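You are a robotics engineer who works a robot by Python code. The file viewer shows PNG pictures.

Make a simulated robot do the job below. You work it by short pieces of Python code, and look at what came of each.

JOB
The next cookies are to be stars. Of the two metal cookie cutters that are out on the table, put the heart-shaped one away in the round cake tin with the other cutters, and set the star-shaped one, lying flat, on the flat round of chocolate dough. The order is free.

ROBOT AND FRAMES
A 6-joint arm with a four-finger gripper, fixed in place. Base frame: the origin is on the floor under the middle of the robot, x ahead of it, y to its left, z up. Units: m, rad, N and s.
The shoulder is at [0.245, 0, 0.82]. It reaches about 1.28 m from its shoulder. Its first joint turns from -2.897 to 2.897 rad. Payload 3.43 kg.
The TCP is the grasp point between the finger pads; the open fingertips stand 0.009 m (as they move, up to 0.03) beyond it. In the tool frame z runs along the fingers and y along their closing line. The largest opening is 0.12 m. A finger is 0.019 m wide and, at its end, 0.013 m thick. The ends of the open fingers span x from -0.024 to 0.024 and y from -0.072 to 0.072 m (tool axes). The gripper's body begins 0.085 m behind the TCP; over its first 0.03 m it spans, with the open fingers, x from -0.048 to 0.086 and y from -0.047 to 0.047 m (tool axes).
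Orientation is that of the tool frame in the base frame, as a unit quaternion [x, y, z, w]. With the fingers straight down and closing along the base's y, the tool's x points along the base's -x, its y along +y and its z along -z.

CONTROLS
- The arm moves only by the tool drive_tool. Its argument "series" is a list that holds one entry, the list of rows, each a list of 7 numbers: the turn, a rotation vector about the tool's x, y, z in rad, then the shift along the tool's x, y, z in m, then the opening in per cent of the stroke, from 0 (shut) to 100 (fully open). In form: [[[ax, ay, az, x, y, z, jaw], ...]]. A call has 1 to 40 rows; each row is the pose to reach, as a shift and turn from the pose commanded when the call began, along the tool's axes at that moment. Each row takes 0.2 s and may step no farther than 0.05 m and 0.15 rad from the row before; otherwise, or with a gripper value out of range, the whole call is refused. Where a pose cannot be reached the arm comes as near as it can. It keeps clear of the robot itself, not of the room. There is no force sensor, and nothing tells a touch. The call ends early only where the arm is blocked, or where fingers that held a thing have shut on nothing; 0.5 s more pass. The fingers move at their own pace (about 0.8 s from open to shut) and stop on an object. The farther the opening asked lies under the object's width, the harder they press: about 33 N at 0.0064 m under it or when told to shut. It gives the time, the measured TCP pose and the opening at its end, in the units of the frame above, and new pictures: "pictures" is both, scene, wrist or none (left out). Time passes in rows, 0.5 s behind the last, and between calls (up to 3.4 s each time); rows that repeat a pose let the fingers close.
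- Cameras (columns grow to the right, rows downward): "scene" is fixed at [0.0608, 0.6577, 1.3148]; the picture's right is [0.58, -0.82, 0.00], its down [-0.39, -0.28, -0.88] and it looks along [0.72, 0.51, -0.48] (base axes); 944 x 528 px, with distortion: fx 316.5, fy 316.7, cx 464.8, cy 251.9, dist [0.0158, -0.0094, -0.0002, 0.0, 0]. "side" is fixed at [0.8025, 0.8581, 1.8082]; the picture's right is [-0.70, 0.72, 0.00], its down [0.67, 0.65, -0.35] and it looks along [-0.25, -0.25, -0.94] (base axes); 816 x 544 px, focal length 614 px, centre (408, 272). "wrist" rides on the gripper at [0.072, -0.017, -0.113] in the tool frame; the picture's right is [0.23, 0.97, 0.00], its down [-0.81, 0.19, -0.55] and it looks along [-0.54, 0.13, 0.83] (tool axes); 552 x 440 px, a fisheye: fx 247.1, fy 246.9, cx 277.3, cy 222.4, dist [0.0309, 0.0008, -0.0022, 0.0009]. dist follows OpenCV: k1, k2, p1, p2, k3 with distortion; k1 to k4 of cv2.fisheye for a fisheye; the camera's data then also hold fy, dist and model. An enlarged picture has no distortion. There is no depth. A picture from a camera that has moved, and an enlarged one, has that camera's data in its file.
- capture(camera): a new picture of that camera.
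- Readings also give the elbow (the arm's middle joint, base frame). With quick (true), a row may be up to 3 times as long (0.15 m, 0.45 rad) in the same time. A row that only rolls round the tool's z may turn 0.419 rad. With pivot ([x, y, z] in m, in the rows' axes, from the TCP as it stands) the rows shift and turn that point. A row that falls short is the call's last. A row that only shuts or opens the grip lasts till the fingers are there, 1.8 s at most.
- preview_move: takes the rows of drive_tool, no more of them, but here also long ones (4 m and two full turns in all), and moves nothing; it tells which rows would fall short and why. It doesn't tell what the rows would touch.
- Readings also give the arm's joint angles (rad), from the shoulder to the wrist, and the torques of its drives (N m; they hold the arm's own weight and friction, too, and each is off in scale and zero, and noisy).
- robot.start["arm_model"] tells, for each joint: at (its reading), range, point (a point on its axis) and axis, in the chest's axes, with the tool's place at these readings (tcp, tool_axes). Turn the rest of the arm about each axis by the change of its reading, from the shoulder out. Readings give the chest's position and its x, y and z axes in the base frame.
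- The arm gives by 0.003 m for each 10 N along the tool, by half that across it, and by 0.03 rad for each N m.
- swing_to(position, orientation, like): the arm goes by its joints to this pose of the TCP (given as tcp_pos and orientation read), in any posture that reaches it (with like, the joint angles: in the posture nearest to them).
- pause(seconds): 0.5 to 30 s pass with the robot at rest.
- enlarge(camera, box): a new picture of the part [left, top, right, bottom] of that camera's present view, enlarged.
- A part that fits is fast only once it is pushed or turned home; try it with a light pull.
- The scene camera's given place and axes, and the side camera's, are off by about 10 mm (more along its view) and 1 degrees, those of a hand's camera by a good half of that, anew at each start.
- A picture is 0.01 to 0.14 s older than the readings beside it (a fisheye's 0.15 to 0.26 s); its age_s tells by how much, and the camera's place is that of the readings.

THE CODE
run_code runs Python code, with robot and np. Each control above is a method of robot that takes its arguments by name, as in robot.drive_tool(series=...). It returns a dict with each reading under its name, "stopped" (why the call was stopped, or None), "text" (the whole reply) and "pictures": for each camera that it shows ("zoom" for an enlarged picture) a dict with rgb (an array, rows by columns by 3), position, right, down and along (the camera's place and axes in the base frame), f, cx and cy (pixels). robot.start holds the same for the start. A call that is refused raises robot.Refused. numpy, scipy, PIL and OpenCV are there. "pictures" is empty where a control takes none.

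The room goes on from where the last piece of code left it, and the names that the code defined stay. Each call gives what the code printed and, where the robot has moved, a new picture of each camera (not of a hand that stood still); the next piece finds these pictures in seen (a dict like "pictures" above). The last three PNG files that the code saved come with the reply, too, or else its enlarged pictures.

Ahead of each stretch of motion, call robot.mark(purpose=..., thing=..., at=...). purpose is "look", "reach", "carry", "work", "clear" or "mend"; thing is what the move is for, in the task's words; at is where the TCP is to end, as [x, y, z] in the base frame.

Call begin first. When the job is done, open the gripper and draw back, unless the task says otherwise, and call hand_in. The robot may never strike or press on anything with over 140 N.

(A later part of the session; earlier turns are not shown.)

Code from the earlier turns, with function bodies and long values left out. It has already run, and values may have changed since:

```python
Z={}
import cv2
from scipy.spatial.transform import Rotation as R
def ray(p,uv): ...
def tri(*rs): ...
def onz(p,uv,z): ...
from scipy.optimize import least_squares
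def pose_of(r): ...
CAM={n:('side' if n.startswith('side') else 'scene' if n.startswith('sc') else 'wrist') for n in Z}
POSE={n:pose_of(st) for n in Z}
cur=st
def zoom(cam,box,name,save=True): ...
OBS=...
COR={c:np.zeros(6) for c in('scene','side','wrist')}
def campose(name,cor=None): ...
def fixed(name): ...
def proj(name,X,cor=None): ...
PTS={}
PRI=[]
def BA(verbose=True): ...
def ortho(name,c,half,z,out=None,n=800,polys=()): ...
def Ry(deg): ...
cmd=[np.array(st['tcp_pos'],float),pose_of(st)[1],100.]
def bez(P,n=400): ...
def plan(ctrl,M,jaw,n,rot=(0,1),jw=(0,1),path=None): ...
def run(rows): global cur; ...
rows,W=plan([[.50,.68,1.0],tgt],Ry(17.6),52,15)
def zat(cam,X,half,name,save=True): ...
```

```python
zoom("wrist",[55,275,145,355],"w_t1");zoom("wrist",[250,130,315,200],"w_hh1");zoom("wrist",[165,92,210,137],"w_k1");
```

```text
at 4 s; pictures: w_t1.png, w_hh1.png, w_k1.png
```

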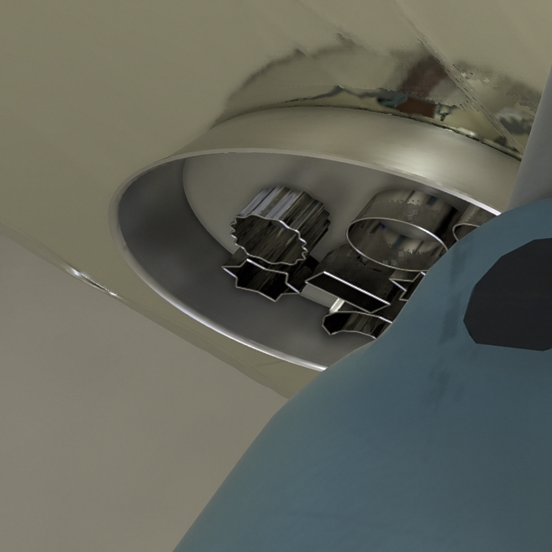

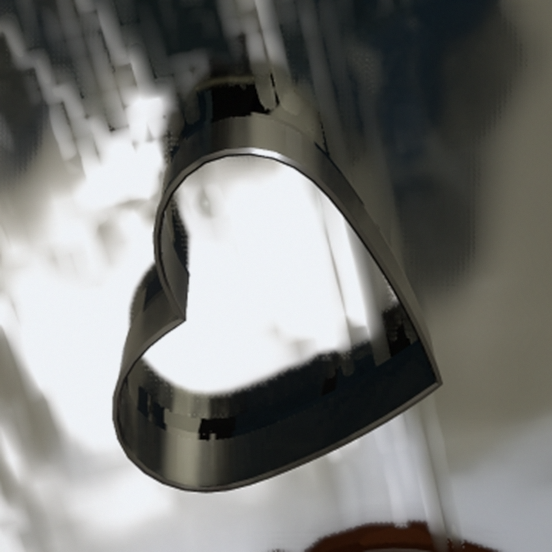

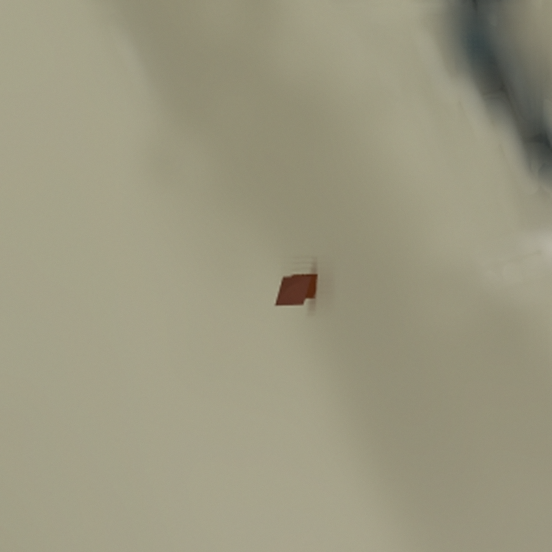

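```python
Z['w_f1']=seen['wrist'];CAM['w_f1']='wrist';POSE['w_f1']=pose_of(cur)
OBS+=[('htip','w_hh1',(441,383)),('hnotch','w_hh1',(184,320)),('dtip','w_h1',(286,351)),('dnotch','w_h1',(274,434)),
('c1','w_c1',(289,196)),('c2','w_c1',(349,168)),('c3','w_c1',(331,225)),
('k','w_k1',(293,291)),('k','side_g1',(86,117)),('k','sc_g1',(718,506)),('k','sc_g',(41,123)),
('s1','w_s1',(349,407)),('s2','w_s1',(433,368)),('s3','w_s1',(429,432)),('s4','w_s1',(354,497)),('s5','w_s1',(311,482)),
('r1','w_t1',(323,271)),('r2','w_t1',(303,281)),('r3','w_t1',(390,304)),('r4','w_t1',(369,313)),
('htip','side_g1',(450,409)),('hnotch','side_g1',(334,351)),
('Td','w_fl1',(308,142),(1,-1)),('Td','sc_g1',(657,268),(1,-1)),('Td','w_c1',(208,241),(1,1)),('Td','sc_g1',(396,211),(1,1)),('Td','side_g1',(157,239),(-1,-1)),('Td','side_g1',(513,411),(-1,1)),
('Tm','w_fl1',(183,286),(1,-1)),('Tm','sc_g1',(682,200),(1,-1)),('Tm','w_c1',(323,423),(1,1)),('Tm','sc_g1',(408,143),(1,1)),('Tm','side_g1',(155,189),(-1,-1)),('Tm','side_g1',(531,368),(-1,1)),
('Tb','sc_g1',(475,40),(1,1)),('Tb','w_f1',(402,365),(1,1)),('Tb','w_f1',(149,339),(1,-1)),('Tb','side_g',(379,162),(-1,1)),('Tb','side_g',(192,31),(-1,-1)),
('Td0','w_fl0',(195,174),(1,-1)),('Td0','w_fr0',(420,217),(1,1)),('Td0','side_g',(444,427),(-1,1)),('Td0','side_g',(43,131),(-1,-1))]
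DP={}
def pkey(a): return tuple(np.round(POSE[a][0],4))
def tpose(a,dp=None):
    dp=DP if dp is None else dp
    d=dp.get(pkey(a),np.zeros(6));t,M=POSE[a]
    return t+d[:3],R.from_rotvec(d[3:]).as_matrix()@M
def campose(name,cor=None):
    dp=DP if cor is None else cor['dp'];cor=COR if cor is None else cor
    p=Z[name];c=cor[CAM[name]]
    M=np.array([p['right'],p['down'],p['along']],float).T
    U,_,V=np.linalg.svd(M);M=U@V
    o,M=np.array(p['position'])+M@c[:3],M@R.from_rotvec(c[3:]).as_matrix()
    if CAM[name]=='wrist':
        t0,M0=POSE[name];t1,M1=tpose(name,dp);D=M1@M0.T;o=t1+D@(o-t0);M=D@M
    return o,M
def BA(show=None):
    names=sorted({o[0] for o in OBS if sum(1 for q in OBS if q[0]==o[0])>1})
    obs=[(o[0],o[1],o[2],np.array([*o[3],1.]) if len(o)>3 else np.ones(3)) for o in OBS if o[0] in names]
    keys=sorted({pkey(o[1]) for o in obs})
    x0=[COR['scene'],COR['side'],COR['wrist']]
    for n in names:
        rs=[]
        for m,a,uv,sg in obs:
            if m==n:
                o,d=ray(fixed(a),uv)
                if n.startswith('T'): t,M=POSE[a];o=M.T@(o-t)*sg;d=M.T@d*sg
                rs.append((o,d))
        x0.append(tri(*rs)[0])
    x0=np.concatenate(x0+[np.zeros(6*len(keys))]);b=18+3*len(names)
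    def un(x): return dict(scene=x[:6],side=x[6:12],wrist=x[12:18],dp={k:x[b+6*i:b+6*i+6] for i,k in enumerate(keys)}),{n:x[18+3*i:21+3*i] for i,n in enumerate(names)}
    def f(x):
        cor,P=un(x);r=[]
        for n,a,uv,sg in obs:
            X=P[n]
            if n.startswith('T'): t,M=tpose(a,cor['dp']);X=t+M@(X*sg)
            dist=np.linalg.norm(X-Z[a]['position'])
            r.append((proj(a,X,cor)[0]-uv)/np.hypot(1.2,Z[a]['f']*0.0003/dist))
        for c,k in(('scene',1),('side',1),('wrist',.55)): r.append(cor[c]/(k*np.array([.006,.006,.01,.011,.011,.011])))
        for k in keys: r.append(cor['dp'][k]/np.array([.0007]*3+[.003]*3))
        for g in PRI: r.append(np.atleast_1d(g(P)))
        return np.concatenate(r)
    s=least_squares(f,x0,x_scale=0.01,max_nfev=8);cor,P=un(s.x);DP.update(cor.pop('dp'));COR.update(cor);PTS.update(P)
    sd=np.sqrt(np.diag(np.linalg.inv(s.jac.T@s.jac)));sc,sP=un(sd)
    print('cost',s.cost,len(obs))
    for c in cor: print(c,cor[c],sc[c])
    for k in keys: print(np.array(k),DP[k])
    for n in names:
        if show is None or n in show: print(n,P[n],sP[n])
    for i,o in enumerate(obs):
        if np.abs(s.fun[2*i:2*i+2]).max()>2: print('big',o,s.fun[2*i:2*i+2])
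BA()
def tool_on(a,uv,ax,val):
    o,d=ray(fixed(a),uv);t,M=tpose(a);o=M.T@(o-t);d=M.T@d;return o+d*(val-o[ax])/d[ax]
for a,uv,y in [('w_fl0',(413,122),-.06),('w_fl0',(415,240),-.06),('w_fl0',(414,287),-.06),('w_fl0',(415,382),-.06),('w_fr0',(224,79),.06),('w_fr0',(167,183),.06),('w_fr0',(142,227),.06),('w_fr0',(95,315),.06),
 ('w_fl1',(460,90),-.031),('w_fl1',(445,210),-.031),('w_fl1',(436,260),-.031),('w_fl1',(424,358),-.031),('w_h1',(413,220),.031),('w_h1',(383,298),.031),('w_h1',(369,331),.031),('w_h1',(345,395),.031),('sc_g1',(597,316),-.031),('sc_g1',(590,256),-.031),('side_g1',(207,299),-.031)]:
    print(a,uv,tool_on(a,uv,1,y))
```

```text
cost 5500.262862766389 94
scene [-0.0009 -0.0451  0.0082 -0.0324 -0.0102  0.012 ] [0.0014 0.0034 0.0024 0.0034 0.0021 0.0028]
side [ 0.0179 -0.0124 -0.0232  0.0015 -0.0138 -0.0003] [0.0031 0.0036 0.0039 0.0034 0.0031 0.002 ]
wrist [ 0.0035  0.0189 -0.0214  0.029  -0.0048 -0.0011] [0.0003 0.0019 0.0029 0.0028 0.0019 0.0018]
[0.2026 0.5432 1.0457] [ 0.003   0.0003  0.0003  0.0053 -0.0084 -0.002 ]
[0.5397 0.6961 0.8663] [-0.0027 -0.0014  0.0006 -0.0198  0.0145 -0.0024]
Tb [ 0.0196  0.0307 -0.1162] [0.0006 0.0003 0.0035]
Td [ 0.0213  0.0431 -0.0316] [0.0004 0.0002 0.0035]
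Td0 [ 0.0201  0.0718 -0.0501] [0.0004 0.0004 0.0035]
Tm [ 0.0203  0.044  -0.065 ] [0.0004 0.0002 0.0035]
bring [0.8589 0.6897 0.8509] [0.0015 0.0012 0.004 ]
c1 [0.5114 0.8025 0.7912] [0.0009 0.0009 0.0037]
c2 [0.4992 0.8091 0.7916] [0.0009 0.0009 0.0037]
c3 [0.5117 0.8164 0.7911] [0.0009 0.0009 0.0037]
c4 [0.5687 0.8104 0.7899] [0.001  0.0009 0.0037]
c5 [0.5565 0.8171 0.7901] [0.001  0.0009 0.0037]
c6 [0.5689 0.8244 0.7901] [0.001  0.0009 0.0037]
dnotch [0.6164 0.7535 0.7969] [0.001  0.0009 0.0037]
dtip [0.5835 0.738  0.7974] [0.0009 0.0008 0.0037]
hnotch [0.5401 0.6901 0.8072] [0.0008 0.0007 0.0036]
htip [0.531  0.7195 0.8064] [0.0008 0.0007 0.0036]
k [0.5353 0.6022 0.7933] [0.0008 0.0008 0.0037]
r1 [0.9567 0.5495 0.7977] [0.0019 0.0014 0.0042]
r2 [0.973  0.5415 0.7974] [0.0019 0.0015 0.0042]
r3 [0.974  0.5835 0.7963] [0.0019 0.0014 0.0042]
r4 [0.9909 0.5751 0.7958] [0.002  0.0015 0.0043]
ring [0.827  0.6543 0.7866] [0.0015 0.0012 0.004 ]
s1 [0.3099 0.8422 0.8088] [0.0009 0.001  0.0036]
s2 [0.3042 0.8632 0.8107] [0.0009 0.001  0.0036]
s3 [0.3245 0.8651 0.8158] [0.0009 0.001  0.0036]
s4 [0.3401 0.8462 0.8126] [0.0009 0.0009 0.0036]
s5 [0.3297 0.8324 0.8061] [0.0009 0.0009 0.0036]
big ('s1', 'side_s', (433, 180), array([1., 1., 1.])) [-14.1772  14.9247]
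big ('s1', 'sc_s', (449, 352), array([1., 1., 1.])) [ 16.6814 -16.0387]
big ('s2', 'side_s', (498, 271), array([1., 1., 1.])) [  1.0042 -13.0355]
big ('s2', 'sc_s', (369, 244), array([1., 1., 1.])) [ 0.8551 16.9004]
big ('s3', 'side_s', (432, 349), array([1., 1., 1.])) [ 13.7582 -23.3584]
big ('s3', 'sc_s', (446, 136), array([1., 1., 1.])) [-10.9873  15.8784]
big ('s4', 'side_s', (327, 305), array([1., 1., 1.])) [ 8.7075 -1.018 ]
big ('s4', 'sc_s', (568, 169), array([1., 1., 1.])) [-8.4208 -2.4357]
big ('s5', 'side_s', (326, 200), array([1., 1., 1.])) [-5.7431 22.9705]
big ('s5', 'sc_s', (576, 299), array([1., 1., 1.])) [  3.6949 -15.0365]
big ('k', 'w_k1', (293, 291), array([1., 1., 1.])) [0.2722 2.1327]
big ('s1', 'w_s1', (349, 407), array([1., 1., 1.])) [ 35.5354 -11.5189]
big ('s2', 'w_s1', (433, 368), array([1., 1., 1.])) [ 5.5932 34.0783]
big ('s3', 'w_s1', (429, 432), array([1., 1., 1.])) [-25.6078  26.9131]
big ('s4', 'w_s1', (354, 497), array([1., 1., 1.])) [-24.7968 -15.0453]
big ('s5', 'w_s1', (311, 482), array([1., 1., 1.])) [  4.2343 -38.3851]
w_fl0 (413, 122) [ 0.0193 -0.06   -0.0185]
w_fl0 (415, 240) [-0.0002 -0.06   -0.0178]
w_fl0 (414, 287) [-0.0085 -0.06   -0.0182]
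w_fl0 (415, 382) [-0.0278 -0.06   -0.0179]
w_fr0 (224, 79) [ 0.0189  0.06   -0.0188]
w_fr0 (167, 183) [ 0.      0.06   -0.0183]
w_fr0 (142, 227) [-0.0089  0.06   -0.0179]
w_fr0 (95, 315) [-0.0281  0.06   -0.0178]
w_fl1 (460, 90) [ 0.0197 -0.031   0.0022]
w_fl1 (445, 210) [-0.0001 -0.031   0.0038]
w_fl1 (436, 260) [-0.0076 -0.031   0.001 ]
w_fl1 (424, 358) [-0.0273 -0.031   0.0026]
w_h1 (413, 220) [ 0.0208  0.031  -0.0023]
w_h1 (383, 298) [ 0.002   0.031  -0.0018]
w_h1 (369, 331) [-0.0073  0.031  -0.0008]
w_h1 (345, 395) [-0.0255  0.031  -0.0007]
sc_g1 (597, 316) [ 0.0185 -0.031   0.0014]
sc_g1 (590, 256) [-0.0078 -0.031   0.0001]
side_g1 (207, 299) [-0.0205 -0.031  -0.0006]
at 4 s; pictures: none, as the robot has not moved
```

```python
OBS[:]=[o for o in OBS if o[1]!='w_s1']
OBS+=[('s5','w_s1',(349,407)),('s1','w_s1',(433,368)),('s2','w_s1',(429,432)),('s3','w_s1',(354,497)),('s4','w_s1',(311,482))]
for c in COR: COR[c]=np.zeros(6)
DP.clear();BA()
def pads():
  for a,uv,y in [('w_fl0',(413,122),-.06),('w_fl0',(415,240),-.06),('w_fl0',(414,287),-.06),('w_fl0',(415,382),-.06),('w_fr0',(224,79),.06),('w_fr0',(167,183),.06),('w_fr0',(142,227),.06),('w_fr0',(95,315),.06),
 ('w_fl1',(460,90),-.031),('w_fl1',(445,210),-.031),('w_fl1',(436,260),-.031),('w_fl1',(424,358),-.031),('w_h1',(413,220),.031),('w_h1',(383,298),.031),('w_h1',(369,331),.031),('w_h1',(345,395),.031),('sc_g1',(597,316),-.031),('sc_g1',(590,256),-.031),('side_g1',(207,299),-.031)]:
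    print(a,uv,tool_on(a,uv,1,y))
pads()
```

```text
cost 20.920641743095434 94
scene [-0.0009 -0.0028  0.003   0.006  -0.0175  0.0139] [0.0014 0.0034 0.0023 0.0033 0.0021 0.0027]
side [ 0.0018  0.0003 -0.0044  0.0001  0.0009  0.0011] [0.003  0.0035 0.0038 0.0033 0.003  0.0019]
wrist [ 0.0039 -0.0014 -0.0006  0.0063 -0.0038 -0.0048] [0.0003 0.0019 0.0029 0.0027 0.0019 0.0017]
[0.2026 0.5432 1.0457] [ 0.0002 -0.0003  0.      0.0021  0.0001 -0.0026]
[0.5397 0.6961 0.8663] [-0.0002  0.0002 -0.0001 -0.0036 -0.0006 -0.    ]
Tb [ 0.0233  0.0311 -0.089 ] [0.0006 0.0002 0.0035]
Td [ 0.0239  0.0435 -0.0035] [0.0004 0.0002 0.0036]
Td0 [ 0.0231  0.0725 -0.0217] [0.0004 0.0004 0.0035]
Tm [ 0.0238  0.0444 -0.0373] [0.0004 0.0002 0.0035]
bring [0.8643 0.6927 0.8317] [0.0015 0.0012 0.004 ]
c1 [0.5145 0.8074 0.7623] [0.0009 0.0009 0.0037]
c2 [0.5021 0.8141 0.7625] [0.0009 0.0009 0.0037]
c3 [0.5149 0.8216 0.7624] [0.0009 0.0009 0.0037]
c4 [0.573  0.8155 0.7624] [0.001  0.0009 0.0038]
c5 [0.5606 0.8222 0.7622] [0.001  0.0009 0.0038]
c6 [0.5733 0.8296 0.7626] [0.001  0.001  0.0038]
dnotch [0.6211 0.7578 0.7703] [0.001  0.0009 0.0038]
dtip [0.5878 0.742  0.7697] [0.001  0.0008 0.0038]
hnotch [0.5434 0.6931 0.7767] [0.0008 0.0007 0.0037]
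htip [0.5344 0.723  0.777 ] [0.0008 0.0008 0.0037]
k [0.5386 0.6044 0.7616] [0.0009 0.0008 0.0038]
r1 [0.9596 0.5539 0.7808] [0.0018 0.0014 0.0042]
r2 [0.9757 0.546  0.781 ] [0.0019 0.0014 0.0042]
r3 [0.9767 0.5881 0.781 ] [0.0019 0.0014 0.0042]
r4 [0.9932 0.5798 0.781 ] [0.0019 0.0014 0.0042]
ring [0.8318 0.6583 0.7662] [0.0015 0.0011 0.0041]
s1 [0.3003 0.848  0.7766] [0.0009 0.001  0.0037]
s2 [0.3077 0.8724 0.7765] [0.0009 0.001  0.0037]
s3 [0.3334 0.873  0.7767] [0.0009 0.001  0.0037]
s4 [0.3415 0.8493 0.7769] [0.0009 0.001  0.0037]
s5 [0.3219 0.8337 0.7767] [0.0009 0.0009 0.0037]
w_fl0 (413, 122) [ 0.0221 -0.06    0.0084]
w_fl0 (415, 240) [ 0.0026 -0.06    0.0089]
w_fl0 (414, 287) [-0.0057 -0.06    0.0084]
w_fl0 (415, 382) [-0.0251 -0.06    0.0085]
w_fr0 (224, 79) [0.0217 0.06   0.0088]
w_fr0 (167, 183) [0.0029 0.06   0.0087]
w_fr0 (142, 227) [-0.0061  0.06    0.0088]
w_fr0 (95, 315) [-0.0252  0.06    0.0084]
w_fl1 (460, 90) [ 0.0222 -0.031   0.0287]
w_fl1 (445, 210) [ 0.0021 -0.031   0.0305]
w_fl1 (436, 260) [-0.0053 -0.031   0.0277]
w_fl1 (424, 358) [-0.0255 -0.031   0.0296]
w_h1 (413, 220) [0.023  0.031  0.0254]
w_h1 (383, 298) [0.0043 0.031  0.0252]
w_h1 (369, 331) [-0.0049  0.031   0.026 ]
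w_h1 (345, 395) [-0.0231  0.031   0.0254]
sc_g1 (597, 316) [ 0.0213 -0.031   0.0291]
sc_g1 (590, 256) [-0.0056 -0.031   0.0276]
side_g1 (207, 299) [-0.0217 -0.031   0.0299]
at 4 s; pictures: none, as the robot has not moved
```

```python
hp=[(441,383),(420,330),(400,290),(375,245),(345,198),(315,170),(285,155),(250,149),(215,154),(185,172),(165,200),(155,235),(158,270),(170,300),(184,320),(160,334),(135,360),(118,392),(115,425),(125,460),(152,483),(195,492),(240,486),(290,468),(340,445),(390,416)]
HO=np.array([onz(fixed('w_hh1'),u,.7768) for u in hp])
ax=PTS['htip']-PTS['hnotch'];yawH=np.degrees(np.arctan2(ax[1],ax[0]))-90;print(yawH)
M=Ry(yawH);Lc=(HO-PTS['htip'])@M;print(Lc.min(0),Lc.max(0));print(Lc[[11,18]])
Hc=PTS['htip']+M@np.array([0,(Lc[:,1].min()+0)/2,0]);print(Hc)
def feet(c,yaw,op,th=.013):
    M=Ry(yaw);out=[]
    for sx in(1,-1):
        for sy in(1,-1):
            out.append([np.array([c[0],c[1],0])+M@np.array([sx*x,sy*y,0]) for x,y in[(.0045,op/2),(.024,op/2),(.024,op/2+th),(.0045,op/2+th)]])
    return out
ortho('side_h',(.56,.72),.07,.769,'o_h',polys=feet(Hc,yawH,.0616)+[HO])
# tin rim: circle fit from both cameras
rim={'side_t':[(410,37),(150,305),(631,250),(375,525),(200,150),(560,88),(215,460)],'sc_t':[(345,89),(793,320),(640,406),(600,150),(300,304),(193,175),(450,375)],'w_t1':[(110,210),(230,149),(400,169),(240,337)]}
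def fr(x):
    return [np.linalg.norm(onz(fixed(a),u,x[2])[:2]-x[:2])-x[3] for a in rim for u in rim[a]]
s=least_squares(fr,[.94,.58,.79,.11]);print(s.x,s.fun);TIN=s.x
Tc=np.array([.880,.538,0]);yawT=42
HT=Tc+((HO-Hc)@M)@Ry(yawT).T
circ=[[TIN[0]+TIN[3]*np.cos(a),TIN[1]+TIN[3]*np.sin(a)] for a in np.linspace(0,6.283,80)]
ortho('side_t',(.90,.55),.09,.781,'o_t',polys=feet(Tc,yawT,.05)+[HT,circ]);ortho('side_t',(.90,.55),.09,.763,'o_t2',polys=feet(Tc,yawT,.05)+[HT,circ]);
```

```text
16.921192141980512
[-0.0212 -0.0366  0.0002] [0.0214 0.0003 0.0002]
[[ 0.0091 -0.0365  0.0002]
 [-0.0148 -0.0361  0.0002]]
[0.5397 0.7054 0.777 ]
[0.9395 0.5832 0.791  0.1128] [-0.0011  0.0005  0.0005 -0.0006  0.0009  0.0006 -0.0017  0.0023  0.0009
 -0.0009  0.0016 -0.0002 -0.0014  0.0008 -0.0002 -0.0012  0.0013 -0.002 ]
at 4 s; pictures: o_h.png, o_t.png, o_t2.png
```

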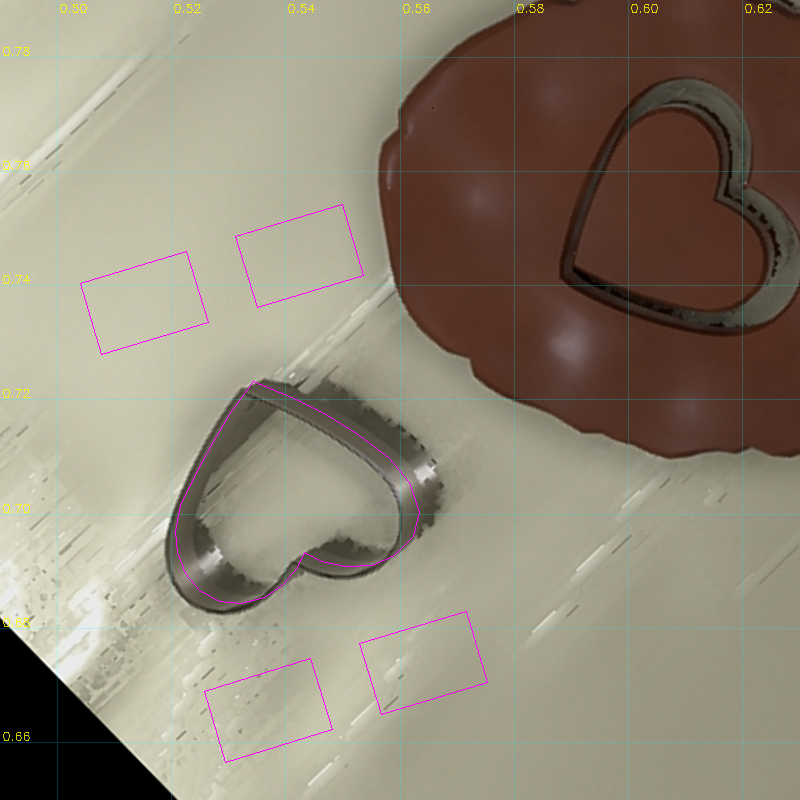

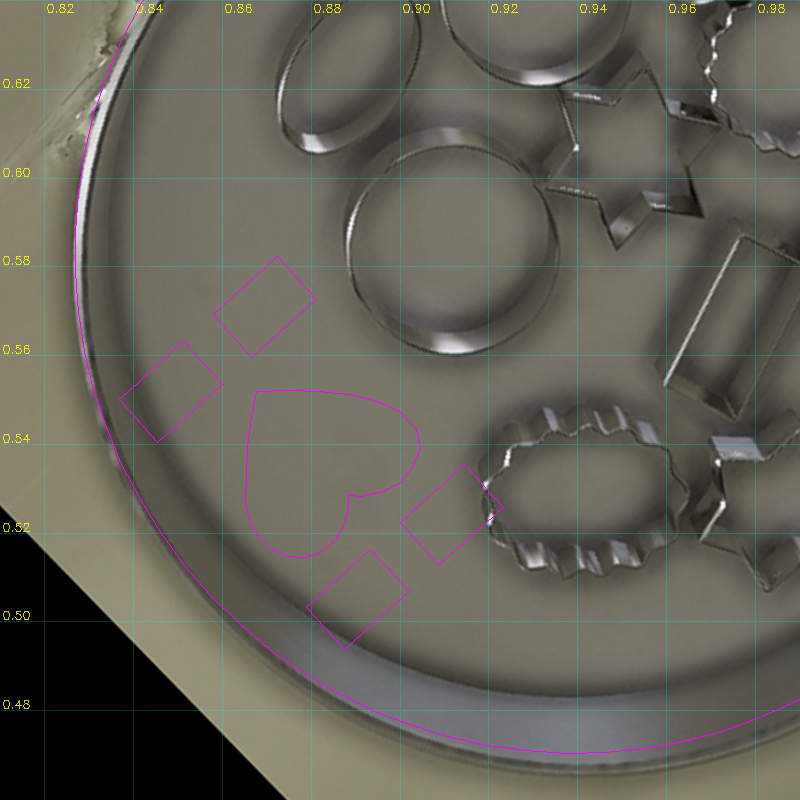

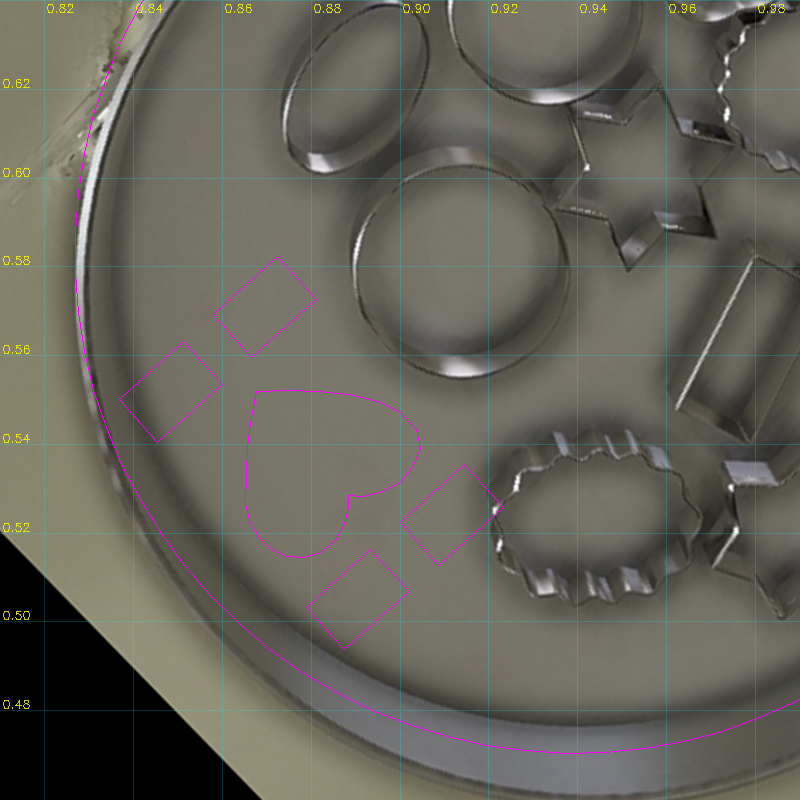

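```python
def off(): return cmd[0]-np.array(cur['tcp_pos'])
G=np.array([Hc[0],Hc[1],.794])
robot.mark(purpose="reach",thing="heart-shaped cookie cutter",at=G.tolist())
g=G+off()
rows,W=plan([g+[0,0,.045],g],Ry(yawH),47,6,rot=(0,.6),jw=(0,.5))
r=run(rows)
zat('wrist',[.54,.705,.772],95,'w_h2');zat('scene',[.55,.715,.775],35,'sc_g2');
```

```text
t: 5.8
tcp_pos: [0.5402, 0.7057, 0.7942]
orientation: [-0.149, 0.989, 0.0, 0.0]
opening: 0.0576
joint angles: [-1.19, 0.559, 0.0, 2.037, -0.01, 1.564, 0.892]
joint torques: [2.09, -34.9, -1.55, -17.61, -0.06, 0.41, 0.2]
elbow: [0.343, 0.2458, 1.2452]
joints allow a turn about the tool's z of: [2.094, -3.84]
chest position: [0.2558, 0.0004, 0.8167]
chest axes: [[0.9999, 0.0001, -0.0133], [-0.0001, 1.0, -0.0001], [0.0133, 0.0001, 0.9999]]
stopped None cmd [0.54   0.7073 0.7927] rot err [ 0.     -0.      0.0037]
at 6 s; pictures: scene, wrist, side, w_h2.png, sc_g2.png
```

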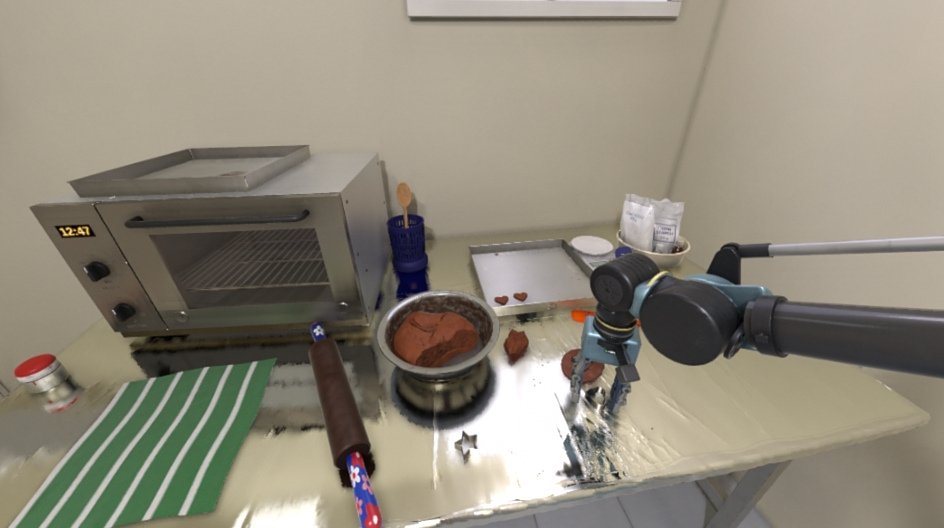

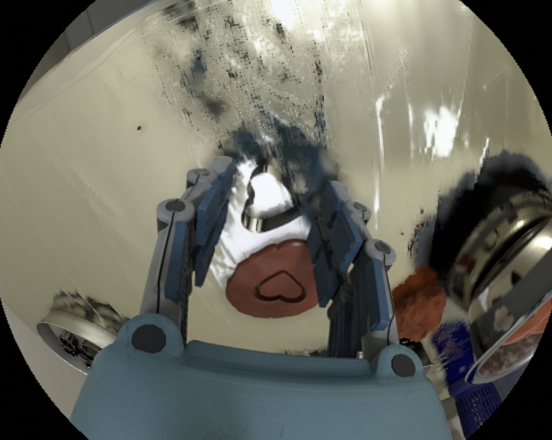

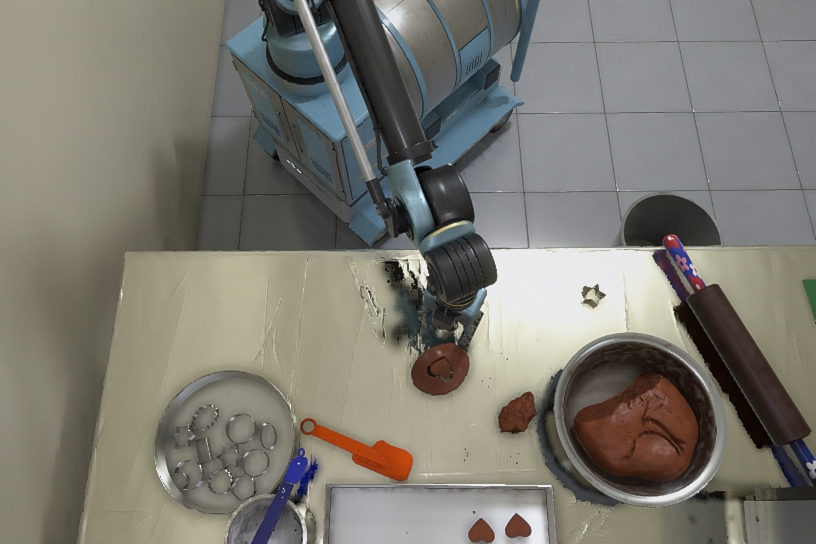

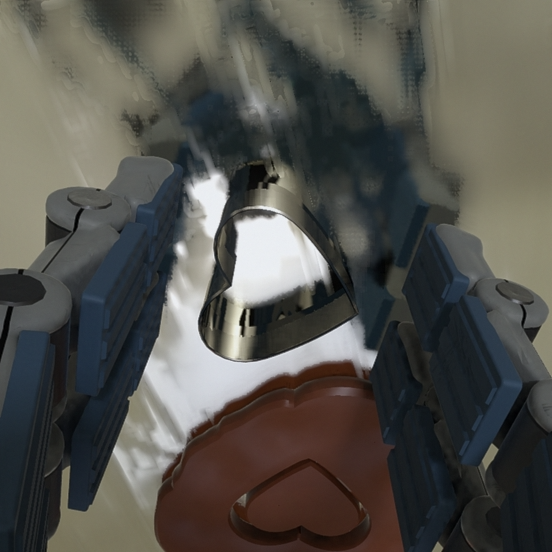

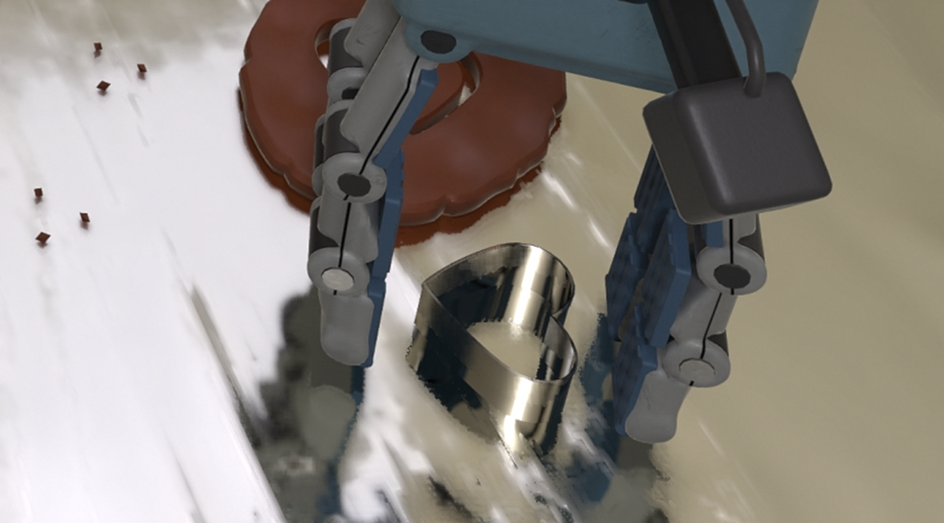

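```python
zoom('wrist',[240,250,320,320],'w_d2')
print(tool_on('w_h2',(357,315),2,.7942-.7768),tool_on('w_h2',(231,284),2,.7942-.7768))
r=run([[0,0,0,0,0,0,23.5]])
zat('wrist',[.54,.705,.772],70,'w_h3');zat('scene',[.55,.715,.775],35,'sc_g3');
```

```text
[-0.0003  0.0185  0.0174] [ 0.0009 -0.0124  0.0174]
t: 7.0
tcp_pos: [0.5398, 0.7053, 0.7945]
orientation: [-0.146, 0.989, -0.002, 0.002]
opening: 0.0338
joint angles: [-1.192, 0.559, 0.0, 2.035, -0.016, 1.569, 0.899]
joint torques: [2.16, -36.26, -1.67, -17.81, -0.12, 0.41, 0.32]
elbow: [0.3406, 0.2443, 1.2401]
joints allow a turn about the tool's z of: [2.094, -3.84]
chest position: [0.2558, 0.0004, 0.8167]
chest axes: [[0.9999, 0.0001, -0.0133], [-0.0001, 1.0, -0.0001], [0.0133, 0.0001, 0.9999]]
stopped None cmd [0.54   0.7073 0.7927] rot err [-0.0034 -0.0045 -0.0022]
at 7 s; pictures: scene, wrist, side, w_d2.png, w_h3.png, sc_g3.png
```

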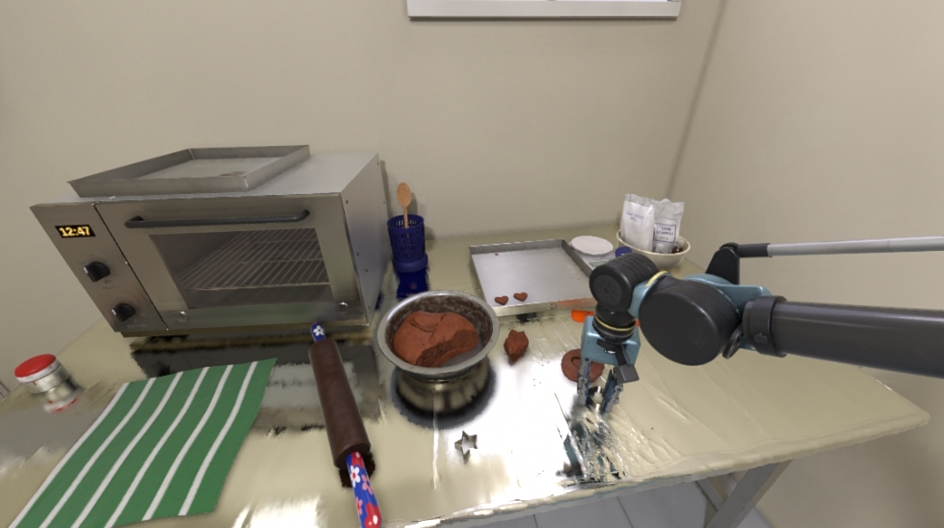

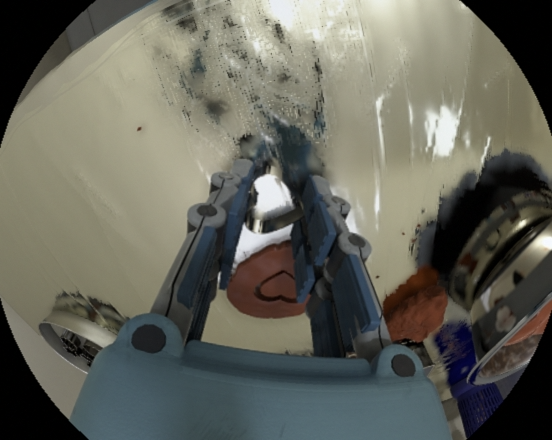

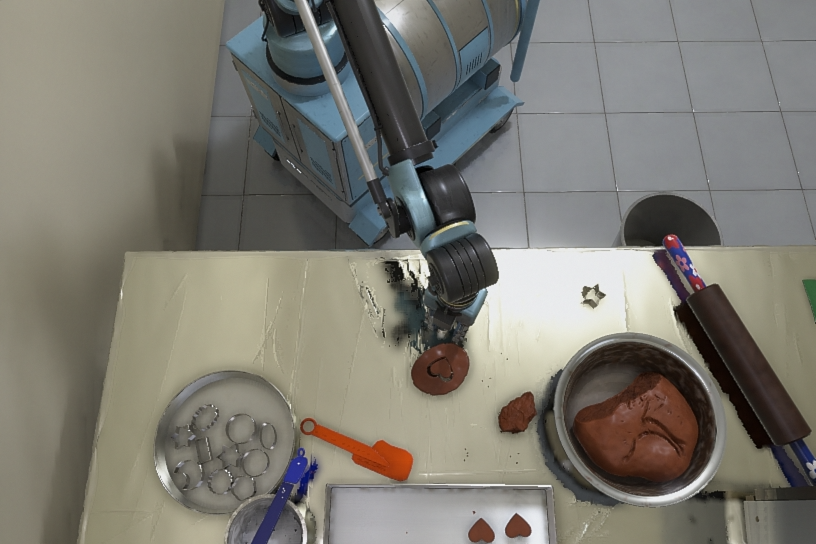

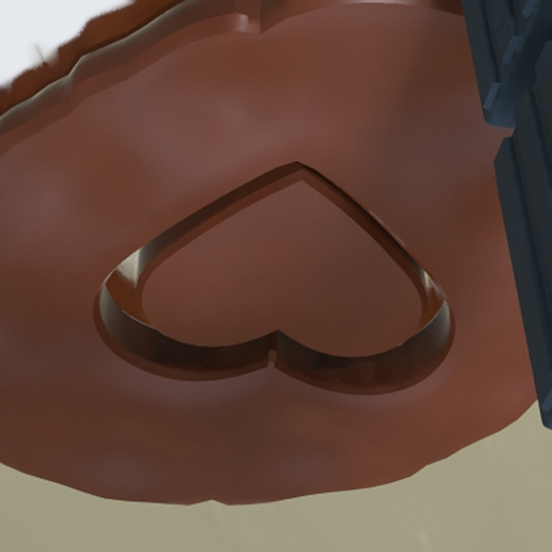

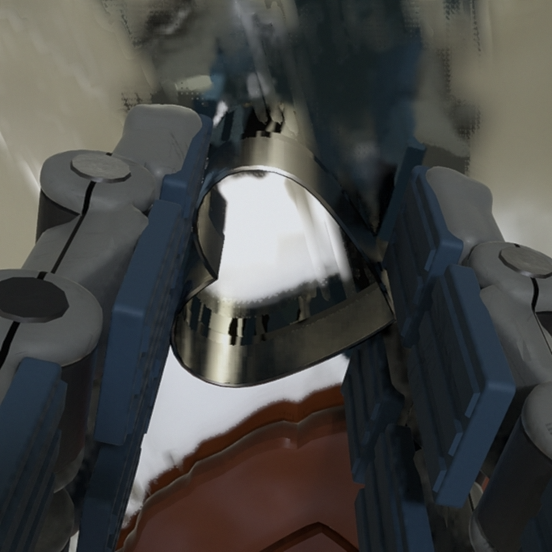

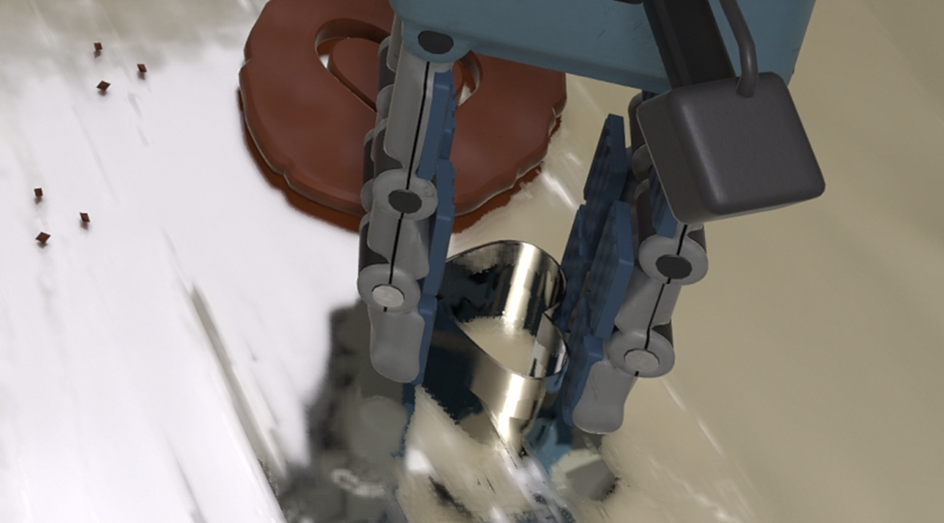

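```python
gz_h=cur['tcp_pos'][2]; gcmd_h=cmd[0][2]
ps=fixed('side_t')
rnd=np.array([onz(ps,u,.781)[:2] for u in [(393,235),(410,198),(445,182),(480,198),(495,235),(478,270),(440,284),(405,268)]])
def circfit(P):
    s=least_squares(lambda x:np.linalg.norm(P-x[:2],axis=1)-x[2],[*P.mean(0),.02]);return s.x
rc=circfit(rnd);print(rc)
th=np.linspace(0,6.283,60)
obst=np.r_[np.c_[rc[0]+rc[2]*np.cos(th),rc[1]+rc[2]*np.sin(th)],np.c_[.9415+.024*np.cos(th),.527+.0165*np.sin(th)],
 np.array([onz(ps,u,.781)[:2] for u in [(508,250),(515,222),(535,212),(555,230),(562,265),(545,302),(520,290)]])]
HL=(HO-Hc)@Ry(yawH)+[0,.0015,0]
def clear(x,op=.043):
    F=feet(x[:2],x[2],op);P=[]
    for f in F:
        for i in range(4): P+=[f[i]+(f[(i+1)%4]-f[i])*t for t in(0,.25,.5,.75)]
    P=np.r_[np.array(P)[:,:2],(HL@Ry(x[2]).T)[:,:2]+x[:2]]
    return .104-np.linalg.norm(P-[.9395,.582],axis=1).max(),np.linalg.norm(P[:,None]-obst[None],axis=2).min()
best=[]
for yw in range(-10,70,5):
    b=max(((min(clear(np.array([x,y,yw]))),x,y,yw) for x in np.arange(.862,.895,.002) for y in np.arange(.525,.572,.002)));best.append(b);print(np.array(b))
b=max(best);Tc=np.array([b[1],b[2],0]);yawT=b[3]
ortho('side_t',(.90,.55),.09,.781,'o_t',polys=feet(Tc,yawT,.043)+[Tc+HL@Ry(yawT).T,circ]);
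```

```text
[0.9119 0.585  0.0241]
[  0.0019   0.886    0.563  -10.    ]
[ 0.0022  0.888   0.565  -5.    ]
[0.0022 0.89   0.563  0.    ]
[0.0018 0.884  0.555  5.    ]
[ 0.002  0.882  0.553 10.   ]
[ 0.002  0.878  0.555 15.   ]
[ 0.0019  0.88    0.551  20.    ]
[ 0.0019  0.874   0.561  25.    ]
[ 0.0022  0.876   0.557  30.    ]
[ 0.002  0.878  0.553 35.   ]
[ 0.002  0.88   0.551 40.   ]
[ 0.0019  0.882   0.549  45.    ]
[ 0.0017  0.886   0.553  50.    ]
[ 0.0014  0.892   0.567  55.    ]
[ 0.0014  0.894   0.565  60.    ]
[ 0.0014  0.884   0.563  65.    ]
at 7 s; pictures: o_t.png
```

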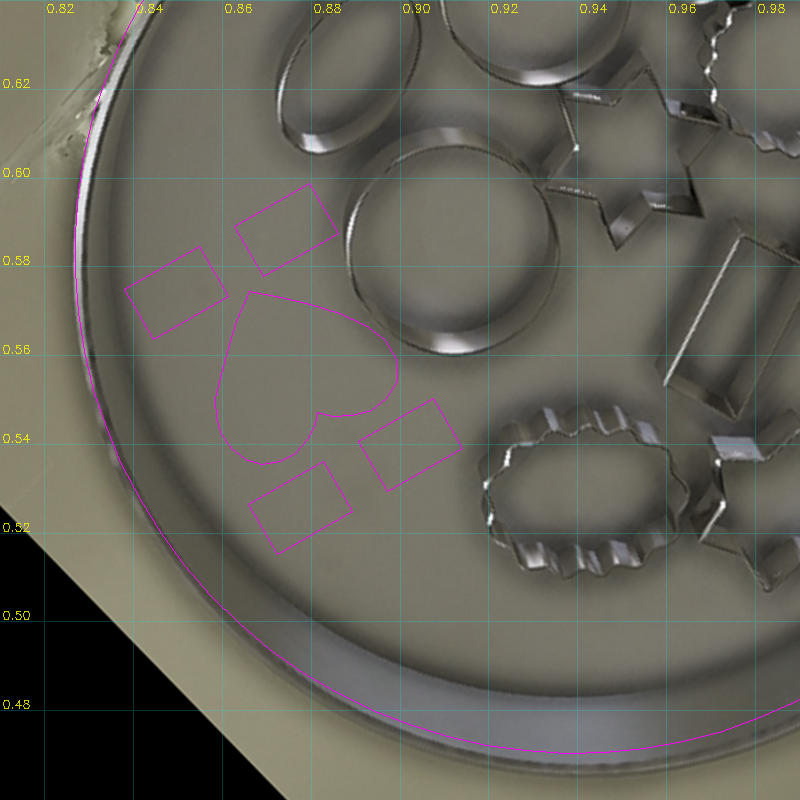

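```python
zoom('side',[185,365,300,445],'side_t2');zoom('scene',[670,290,752,345],'sc_t2');zoom('wrist',[30,295,110,375],'w_t2');
```

```text
at 7 s; pictures: side_t2.png, sc_t2.png, w_t2.png
```

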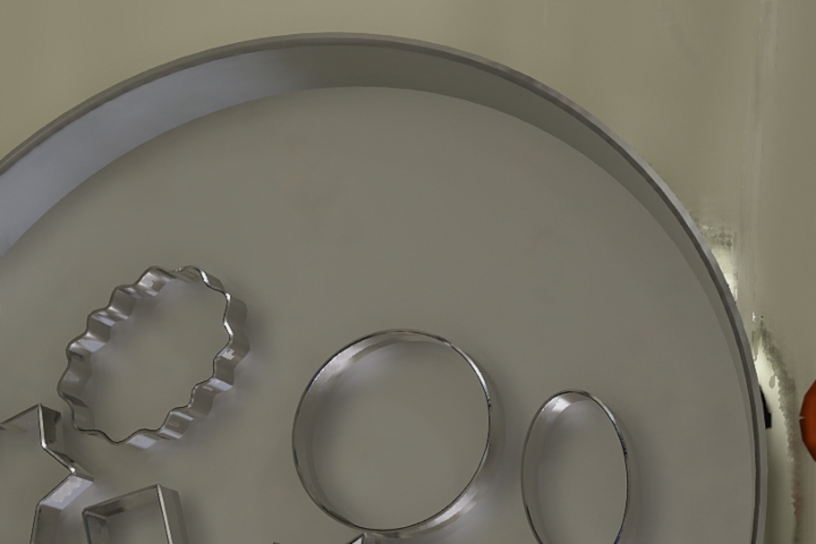

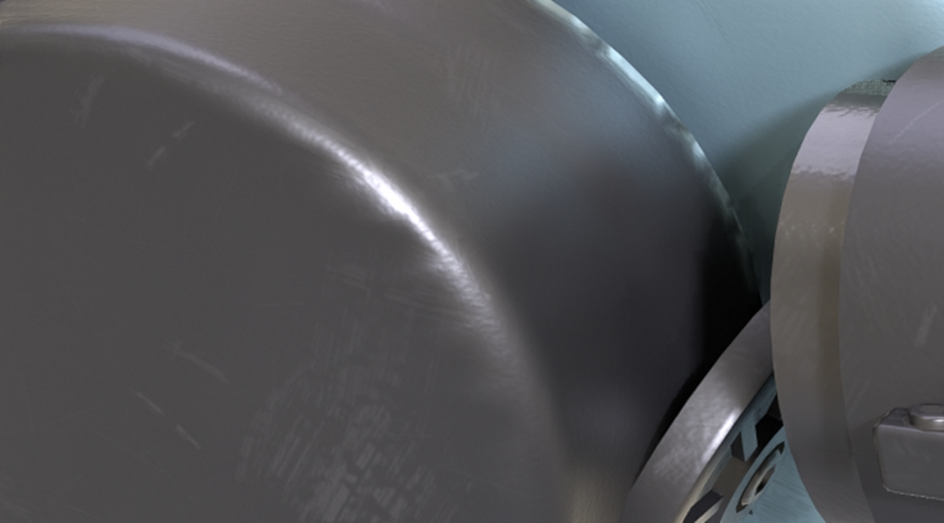

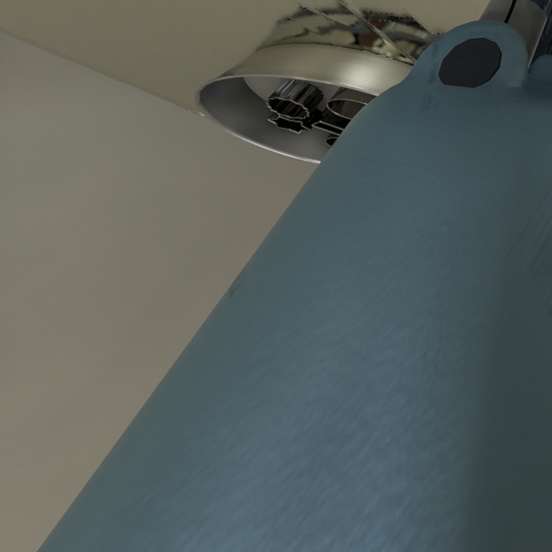

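```python
flo={'side_t2':[(5,252),(90,175),(200,116),(355,87),(500,111),(600,168),(690,268),(740,385),(753,480)],'side_t':[(187,310),(215,415)],'sc_t':[(742,350),(712,295),(325,141)],'w_t1':[(183,185),(215,240)]}
def tinmodel():
    global FL,RIM,OB
    s=least_squares(lambda x:[np.linalg.norm(onz(fixed(a),u,x[2])[:2]-x[:2])-x[3] for a in flo for u in flo[a]],[.94,.58,.765,.10]);FL=s.x;print('floor',FL,s.fun)
    s=least_squares(fr,[.94,.58,.79,.11]);RIM=s.x;print('rim',RIM)
    ps=fixed('side_t2');zt=PTS['r1'][2]
    OB=[np.array([onz(ps,u,zt)[:2] for u in L]) for L in (
    [(292,440),(298,405),(320,366),(355,340),(400,329),(445,340),(478,368),(491,410),(486,452),(465,490),(430,519),(385,532),(340,522),(305,488)],
    [(57,389),(67,347),(88,316),(115,288),(152,266),(192,266),(228,295),(231,338),(215,375),(190,405),(160,431),(120,444),(77,430)],
    [(522,460),(530,422),(548,399),(575,390),(600,401),(620,435),(628,480),(622,530),(580,560),(535,535)])]
tinmodel()
def clear(x,op=.041):
    F=feet(x[:2],x[2],op,.0125);P=[]
    for f in F:
        for i in range(4): P+=[f[i]+(f[(i+1)%4]-f[i])*t for t in(.05,.5,.95)]
    P=np.r_[np.array(P)[:,:2],(HL@Ry(x[2]).T)[:,:2]+x[:2]]
    cs=[(o*1000).astype(np.float32) for o in OB]
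    return [FL[3]-np.linalg.norm(P-FL[:2],axis=1).max()]+[min(-cv2.pointPolygonTest(c,(float(q[0]*1000),float(q[1]*1000)),True) for q in P)/1000 for c in cs]
from scipy.optimize import minimize
def search(yaws):
  out=[]
  for yw in yaws:
    b=min((minimize(lambda x:-min(clear(np.array([x[0]/1000,x[1]/1000,yw]))),x0,method='Nelder-Mead',options=dict(xatol=.1,fatol=1e-5,initial_simplex=[x0,np.add(x0,[3,0]),np.add(x0,[0,3])])) for x0 in ([876,548],[882,536],[868,562])),key=lambda s:s.fun)
    x=np.array([*b.x/1000,yw]);print(x,np.array(clear(x)));out.append((-b.fun,*x))
  return max(out)
b=search(range(-60,130,10));Tc=np.array([b[1],b[2],0]);yawT=b[3]
ortho('side_t2',(.89,.55),.07,.781,'o_t',polys=feet(Tc,yawT,.041)+[Tc+HL@Ry(yawT).T,np.c_[FL[0]+FL[3]*np.cos(th),FL[1]+FL[3]*np.sin(th)]]+OB);
```

```text
floor [0.9401 0.5832 0.7654 0.1054] [ 0.0005  0.0005  0.0004  0.      0.0001 -0.0002 -0.0003 -0.0001  0.0001
 -0.0004 -0.0003 -0.0003  0.0006  0.0005 -0.0009 -0.0003]
rim [0.9395 0.5832 0.791  0.1128]
[  0.8751   0.5457 -60.    ] [-0.005  -0.005   0.0092  0.024 ]
[  0.8841   0.5359 -50.    ] [-0.0035 -0.0034  0.0001  0.0319]
[  0.8908   0.5318 -40.    ] [-0.0023 -0.0024 -0.0024  0.0349]
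[  0.8947   0.5312 -30.    ] [-0.0017 -0.0018 -0.0017  0.0352]
[  0.9002   0.529  -20.    ] [-0.0008 -0.0009 -0.0009  0.0384]
[  0.9014   0.5294 -10.    ] [-0.0008 -0.0008 -0.0008  0.0396]
[0.8673 0.5729 0.    ] [-0.0004 -0.0004  0.0295 -0.0004]
[ 0.8682  0.5677 10.    ] [0.0018 0.0018 0.0235 0.0018]
[ 0.8711  0.5632 20.    ] [0.0028 0.0028 0.0176 0.0034]
[ 0.8752  0.5556 30.    ] [0.0029 0.0029 0.0106 0.0099]
[ 0.8803  0.5502 40.    ] [0.0036 0.0036 0.0052 0.0154]
[ 0.8842  0.5462 50.    ] [0.0033 0.0033 0.0033 0.021 ]
[ 0.8865  0.5447 60.    ] [0.0023 0.0023 0.0023 0.026 ]
[ 0.8887  0.5431 70.    ] [0.0016 0.0016 0.0016 0.032 ]
[ 0.8886  0.541  80.    ] [-0.0009 -0.0009 -0.0009  0.0382]
[ 0.8893  0.5388 90.    ] [-0.0023 -0.0023 -0.0023  0.0445]
[  0.889   0.536 100.   ] [-0.0044 -0.0043 -0.0044  0.0467]
[  0.8685   0.5582 110.    ] [-0.006  -0.006   0.019   0.0149]
[  0.8751   0.5457 120.    ] [-0.005  -0.005   0.0092  0.024 ]
at 7 s; pictures: o_t.png
```

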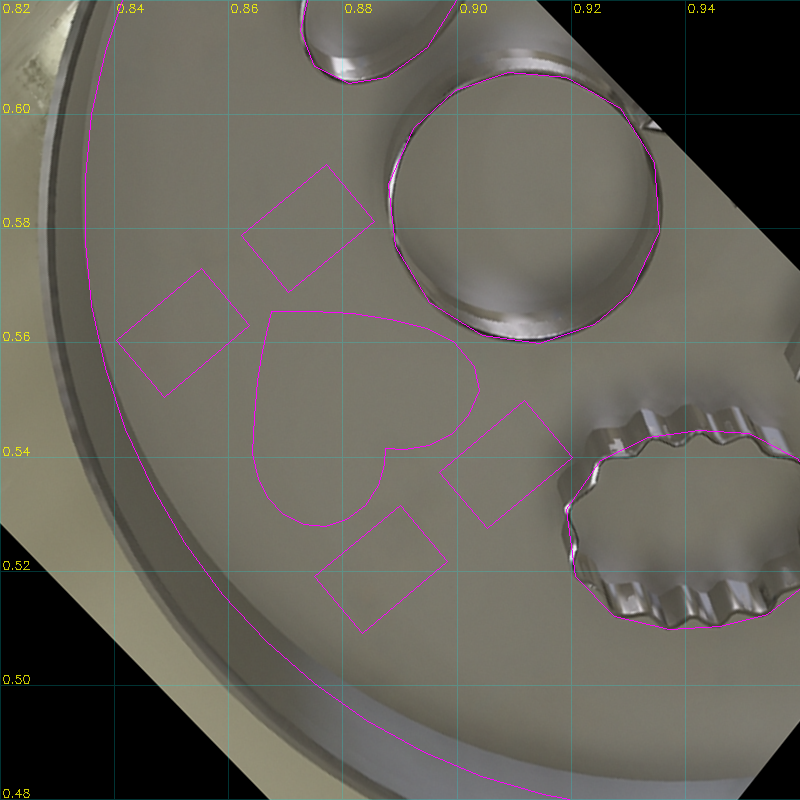

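```python
robot.mark(purpose="carry",thing="heart-shaped cookie cutter",at=[.8803,.5502,.799])
g=np.array([.8803,.5502,.838])+np.array([0,.0018,-.0015]);p0=cmd[0].copy();ez=np.array([0,0,1.])
rows,W=plan([p0+.06*ez,p0+.12*ez,g+.07*ez,g+.03*ez,g],Ry(40),cmd[2],17,rot=(.2,.85))
print(W);pv=robot.preview_move(series=[rows]);print(pv['text'])
if 'every row' in pv['text']:
    r=run(rows)
    zat('wrist',[.885,.553,.772],110,'w_t3');zat('scene',[.885,.553,.80],35,'sc_t3');zat('side',[.885,.553,.80],50,'side_t3');
```

```text
[[0.54   0.7073 0.7965]
 [0.5404 0.7072 0.8076]
 [0.544  0.7055 0.8254]
 [0.5567 0.6997 0.8453]
 [0.5797 0.6892 0.8616]
 [0.6094 0.6756 0.8733]
 [0.6433 0.6602 0.8813]
 [0.6796 0.6436 0.8861]
 [0.7167 0.6267 0.8882]
 [0.7532 0.61   0.8879]
 [0.7878 0.5942 0.8854]
 [0.8191 0.5799 0.8806]
 [0.8458 0.5678 0.8735]
 [0.8663 0.5584 0.8637]
 [0.8779 0.5531 0.8511]
 [0.8803 0.552  0.8403]
 [0.8803 0.552  0.8365]]
every row is in reach
t: 10.9
tcp_pos: [0.8802, 0.5501, 0.8374]
orientation: [-0.34, 0.941, 0.001, 0.0]
opening: 0.0338
joint angles: [-0.724, 0.658, 0.0, 1.85, -0.007, 1.562, 0.033]
joint torques: [1.74, -40.46, -2.36, -19.2, -0.15, 0.38, 0.24]
elbow: [0.4711, 0.2009, 1.2141]
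joints allow a turn about the tool's z of: [2.967, -2.967]
chest position: [0.2559, 0.0004, 0.8167]
chest axes: [[0.9999, 0.0001, -0.0134], [-0.0001, 1.0, -0.0001], [0.0134, 0.0001, 0.9999]]
stopped None cmd [0.8803 0.552  0.8365] rot err [ 0.0019  0.0007 -0.0047]
at 11 s; pictures: scene, wrist, side, w_t3.png, sc_t3.png, side_t3.png
```

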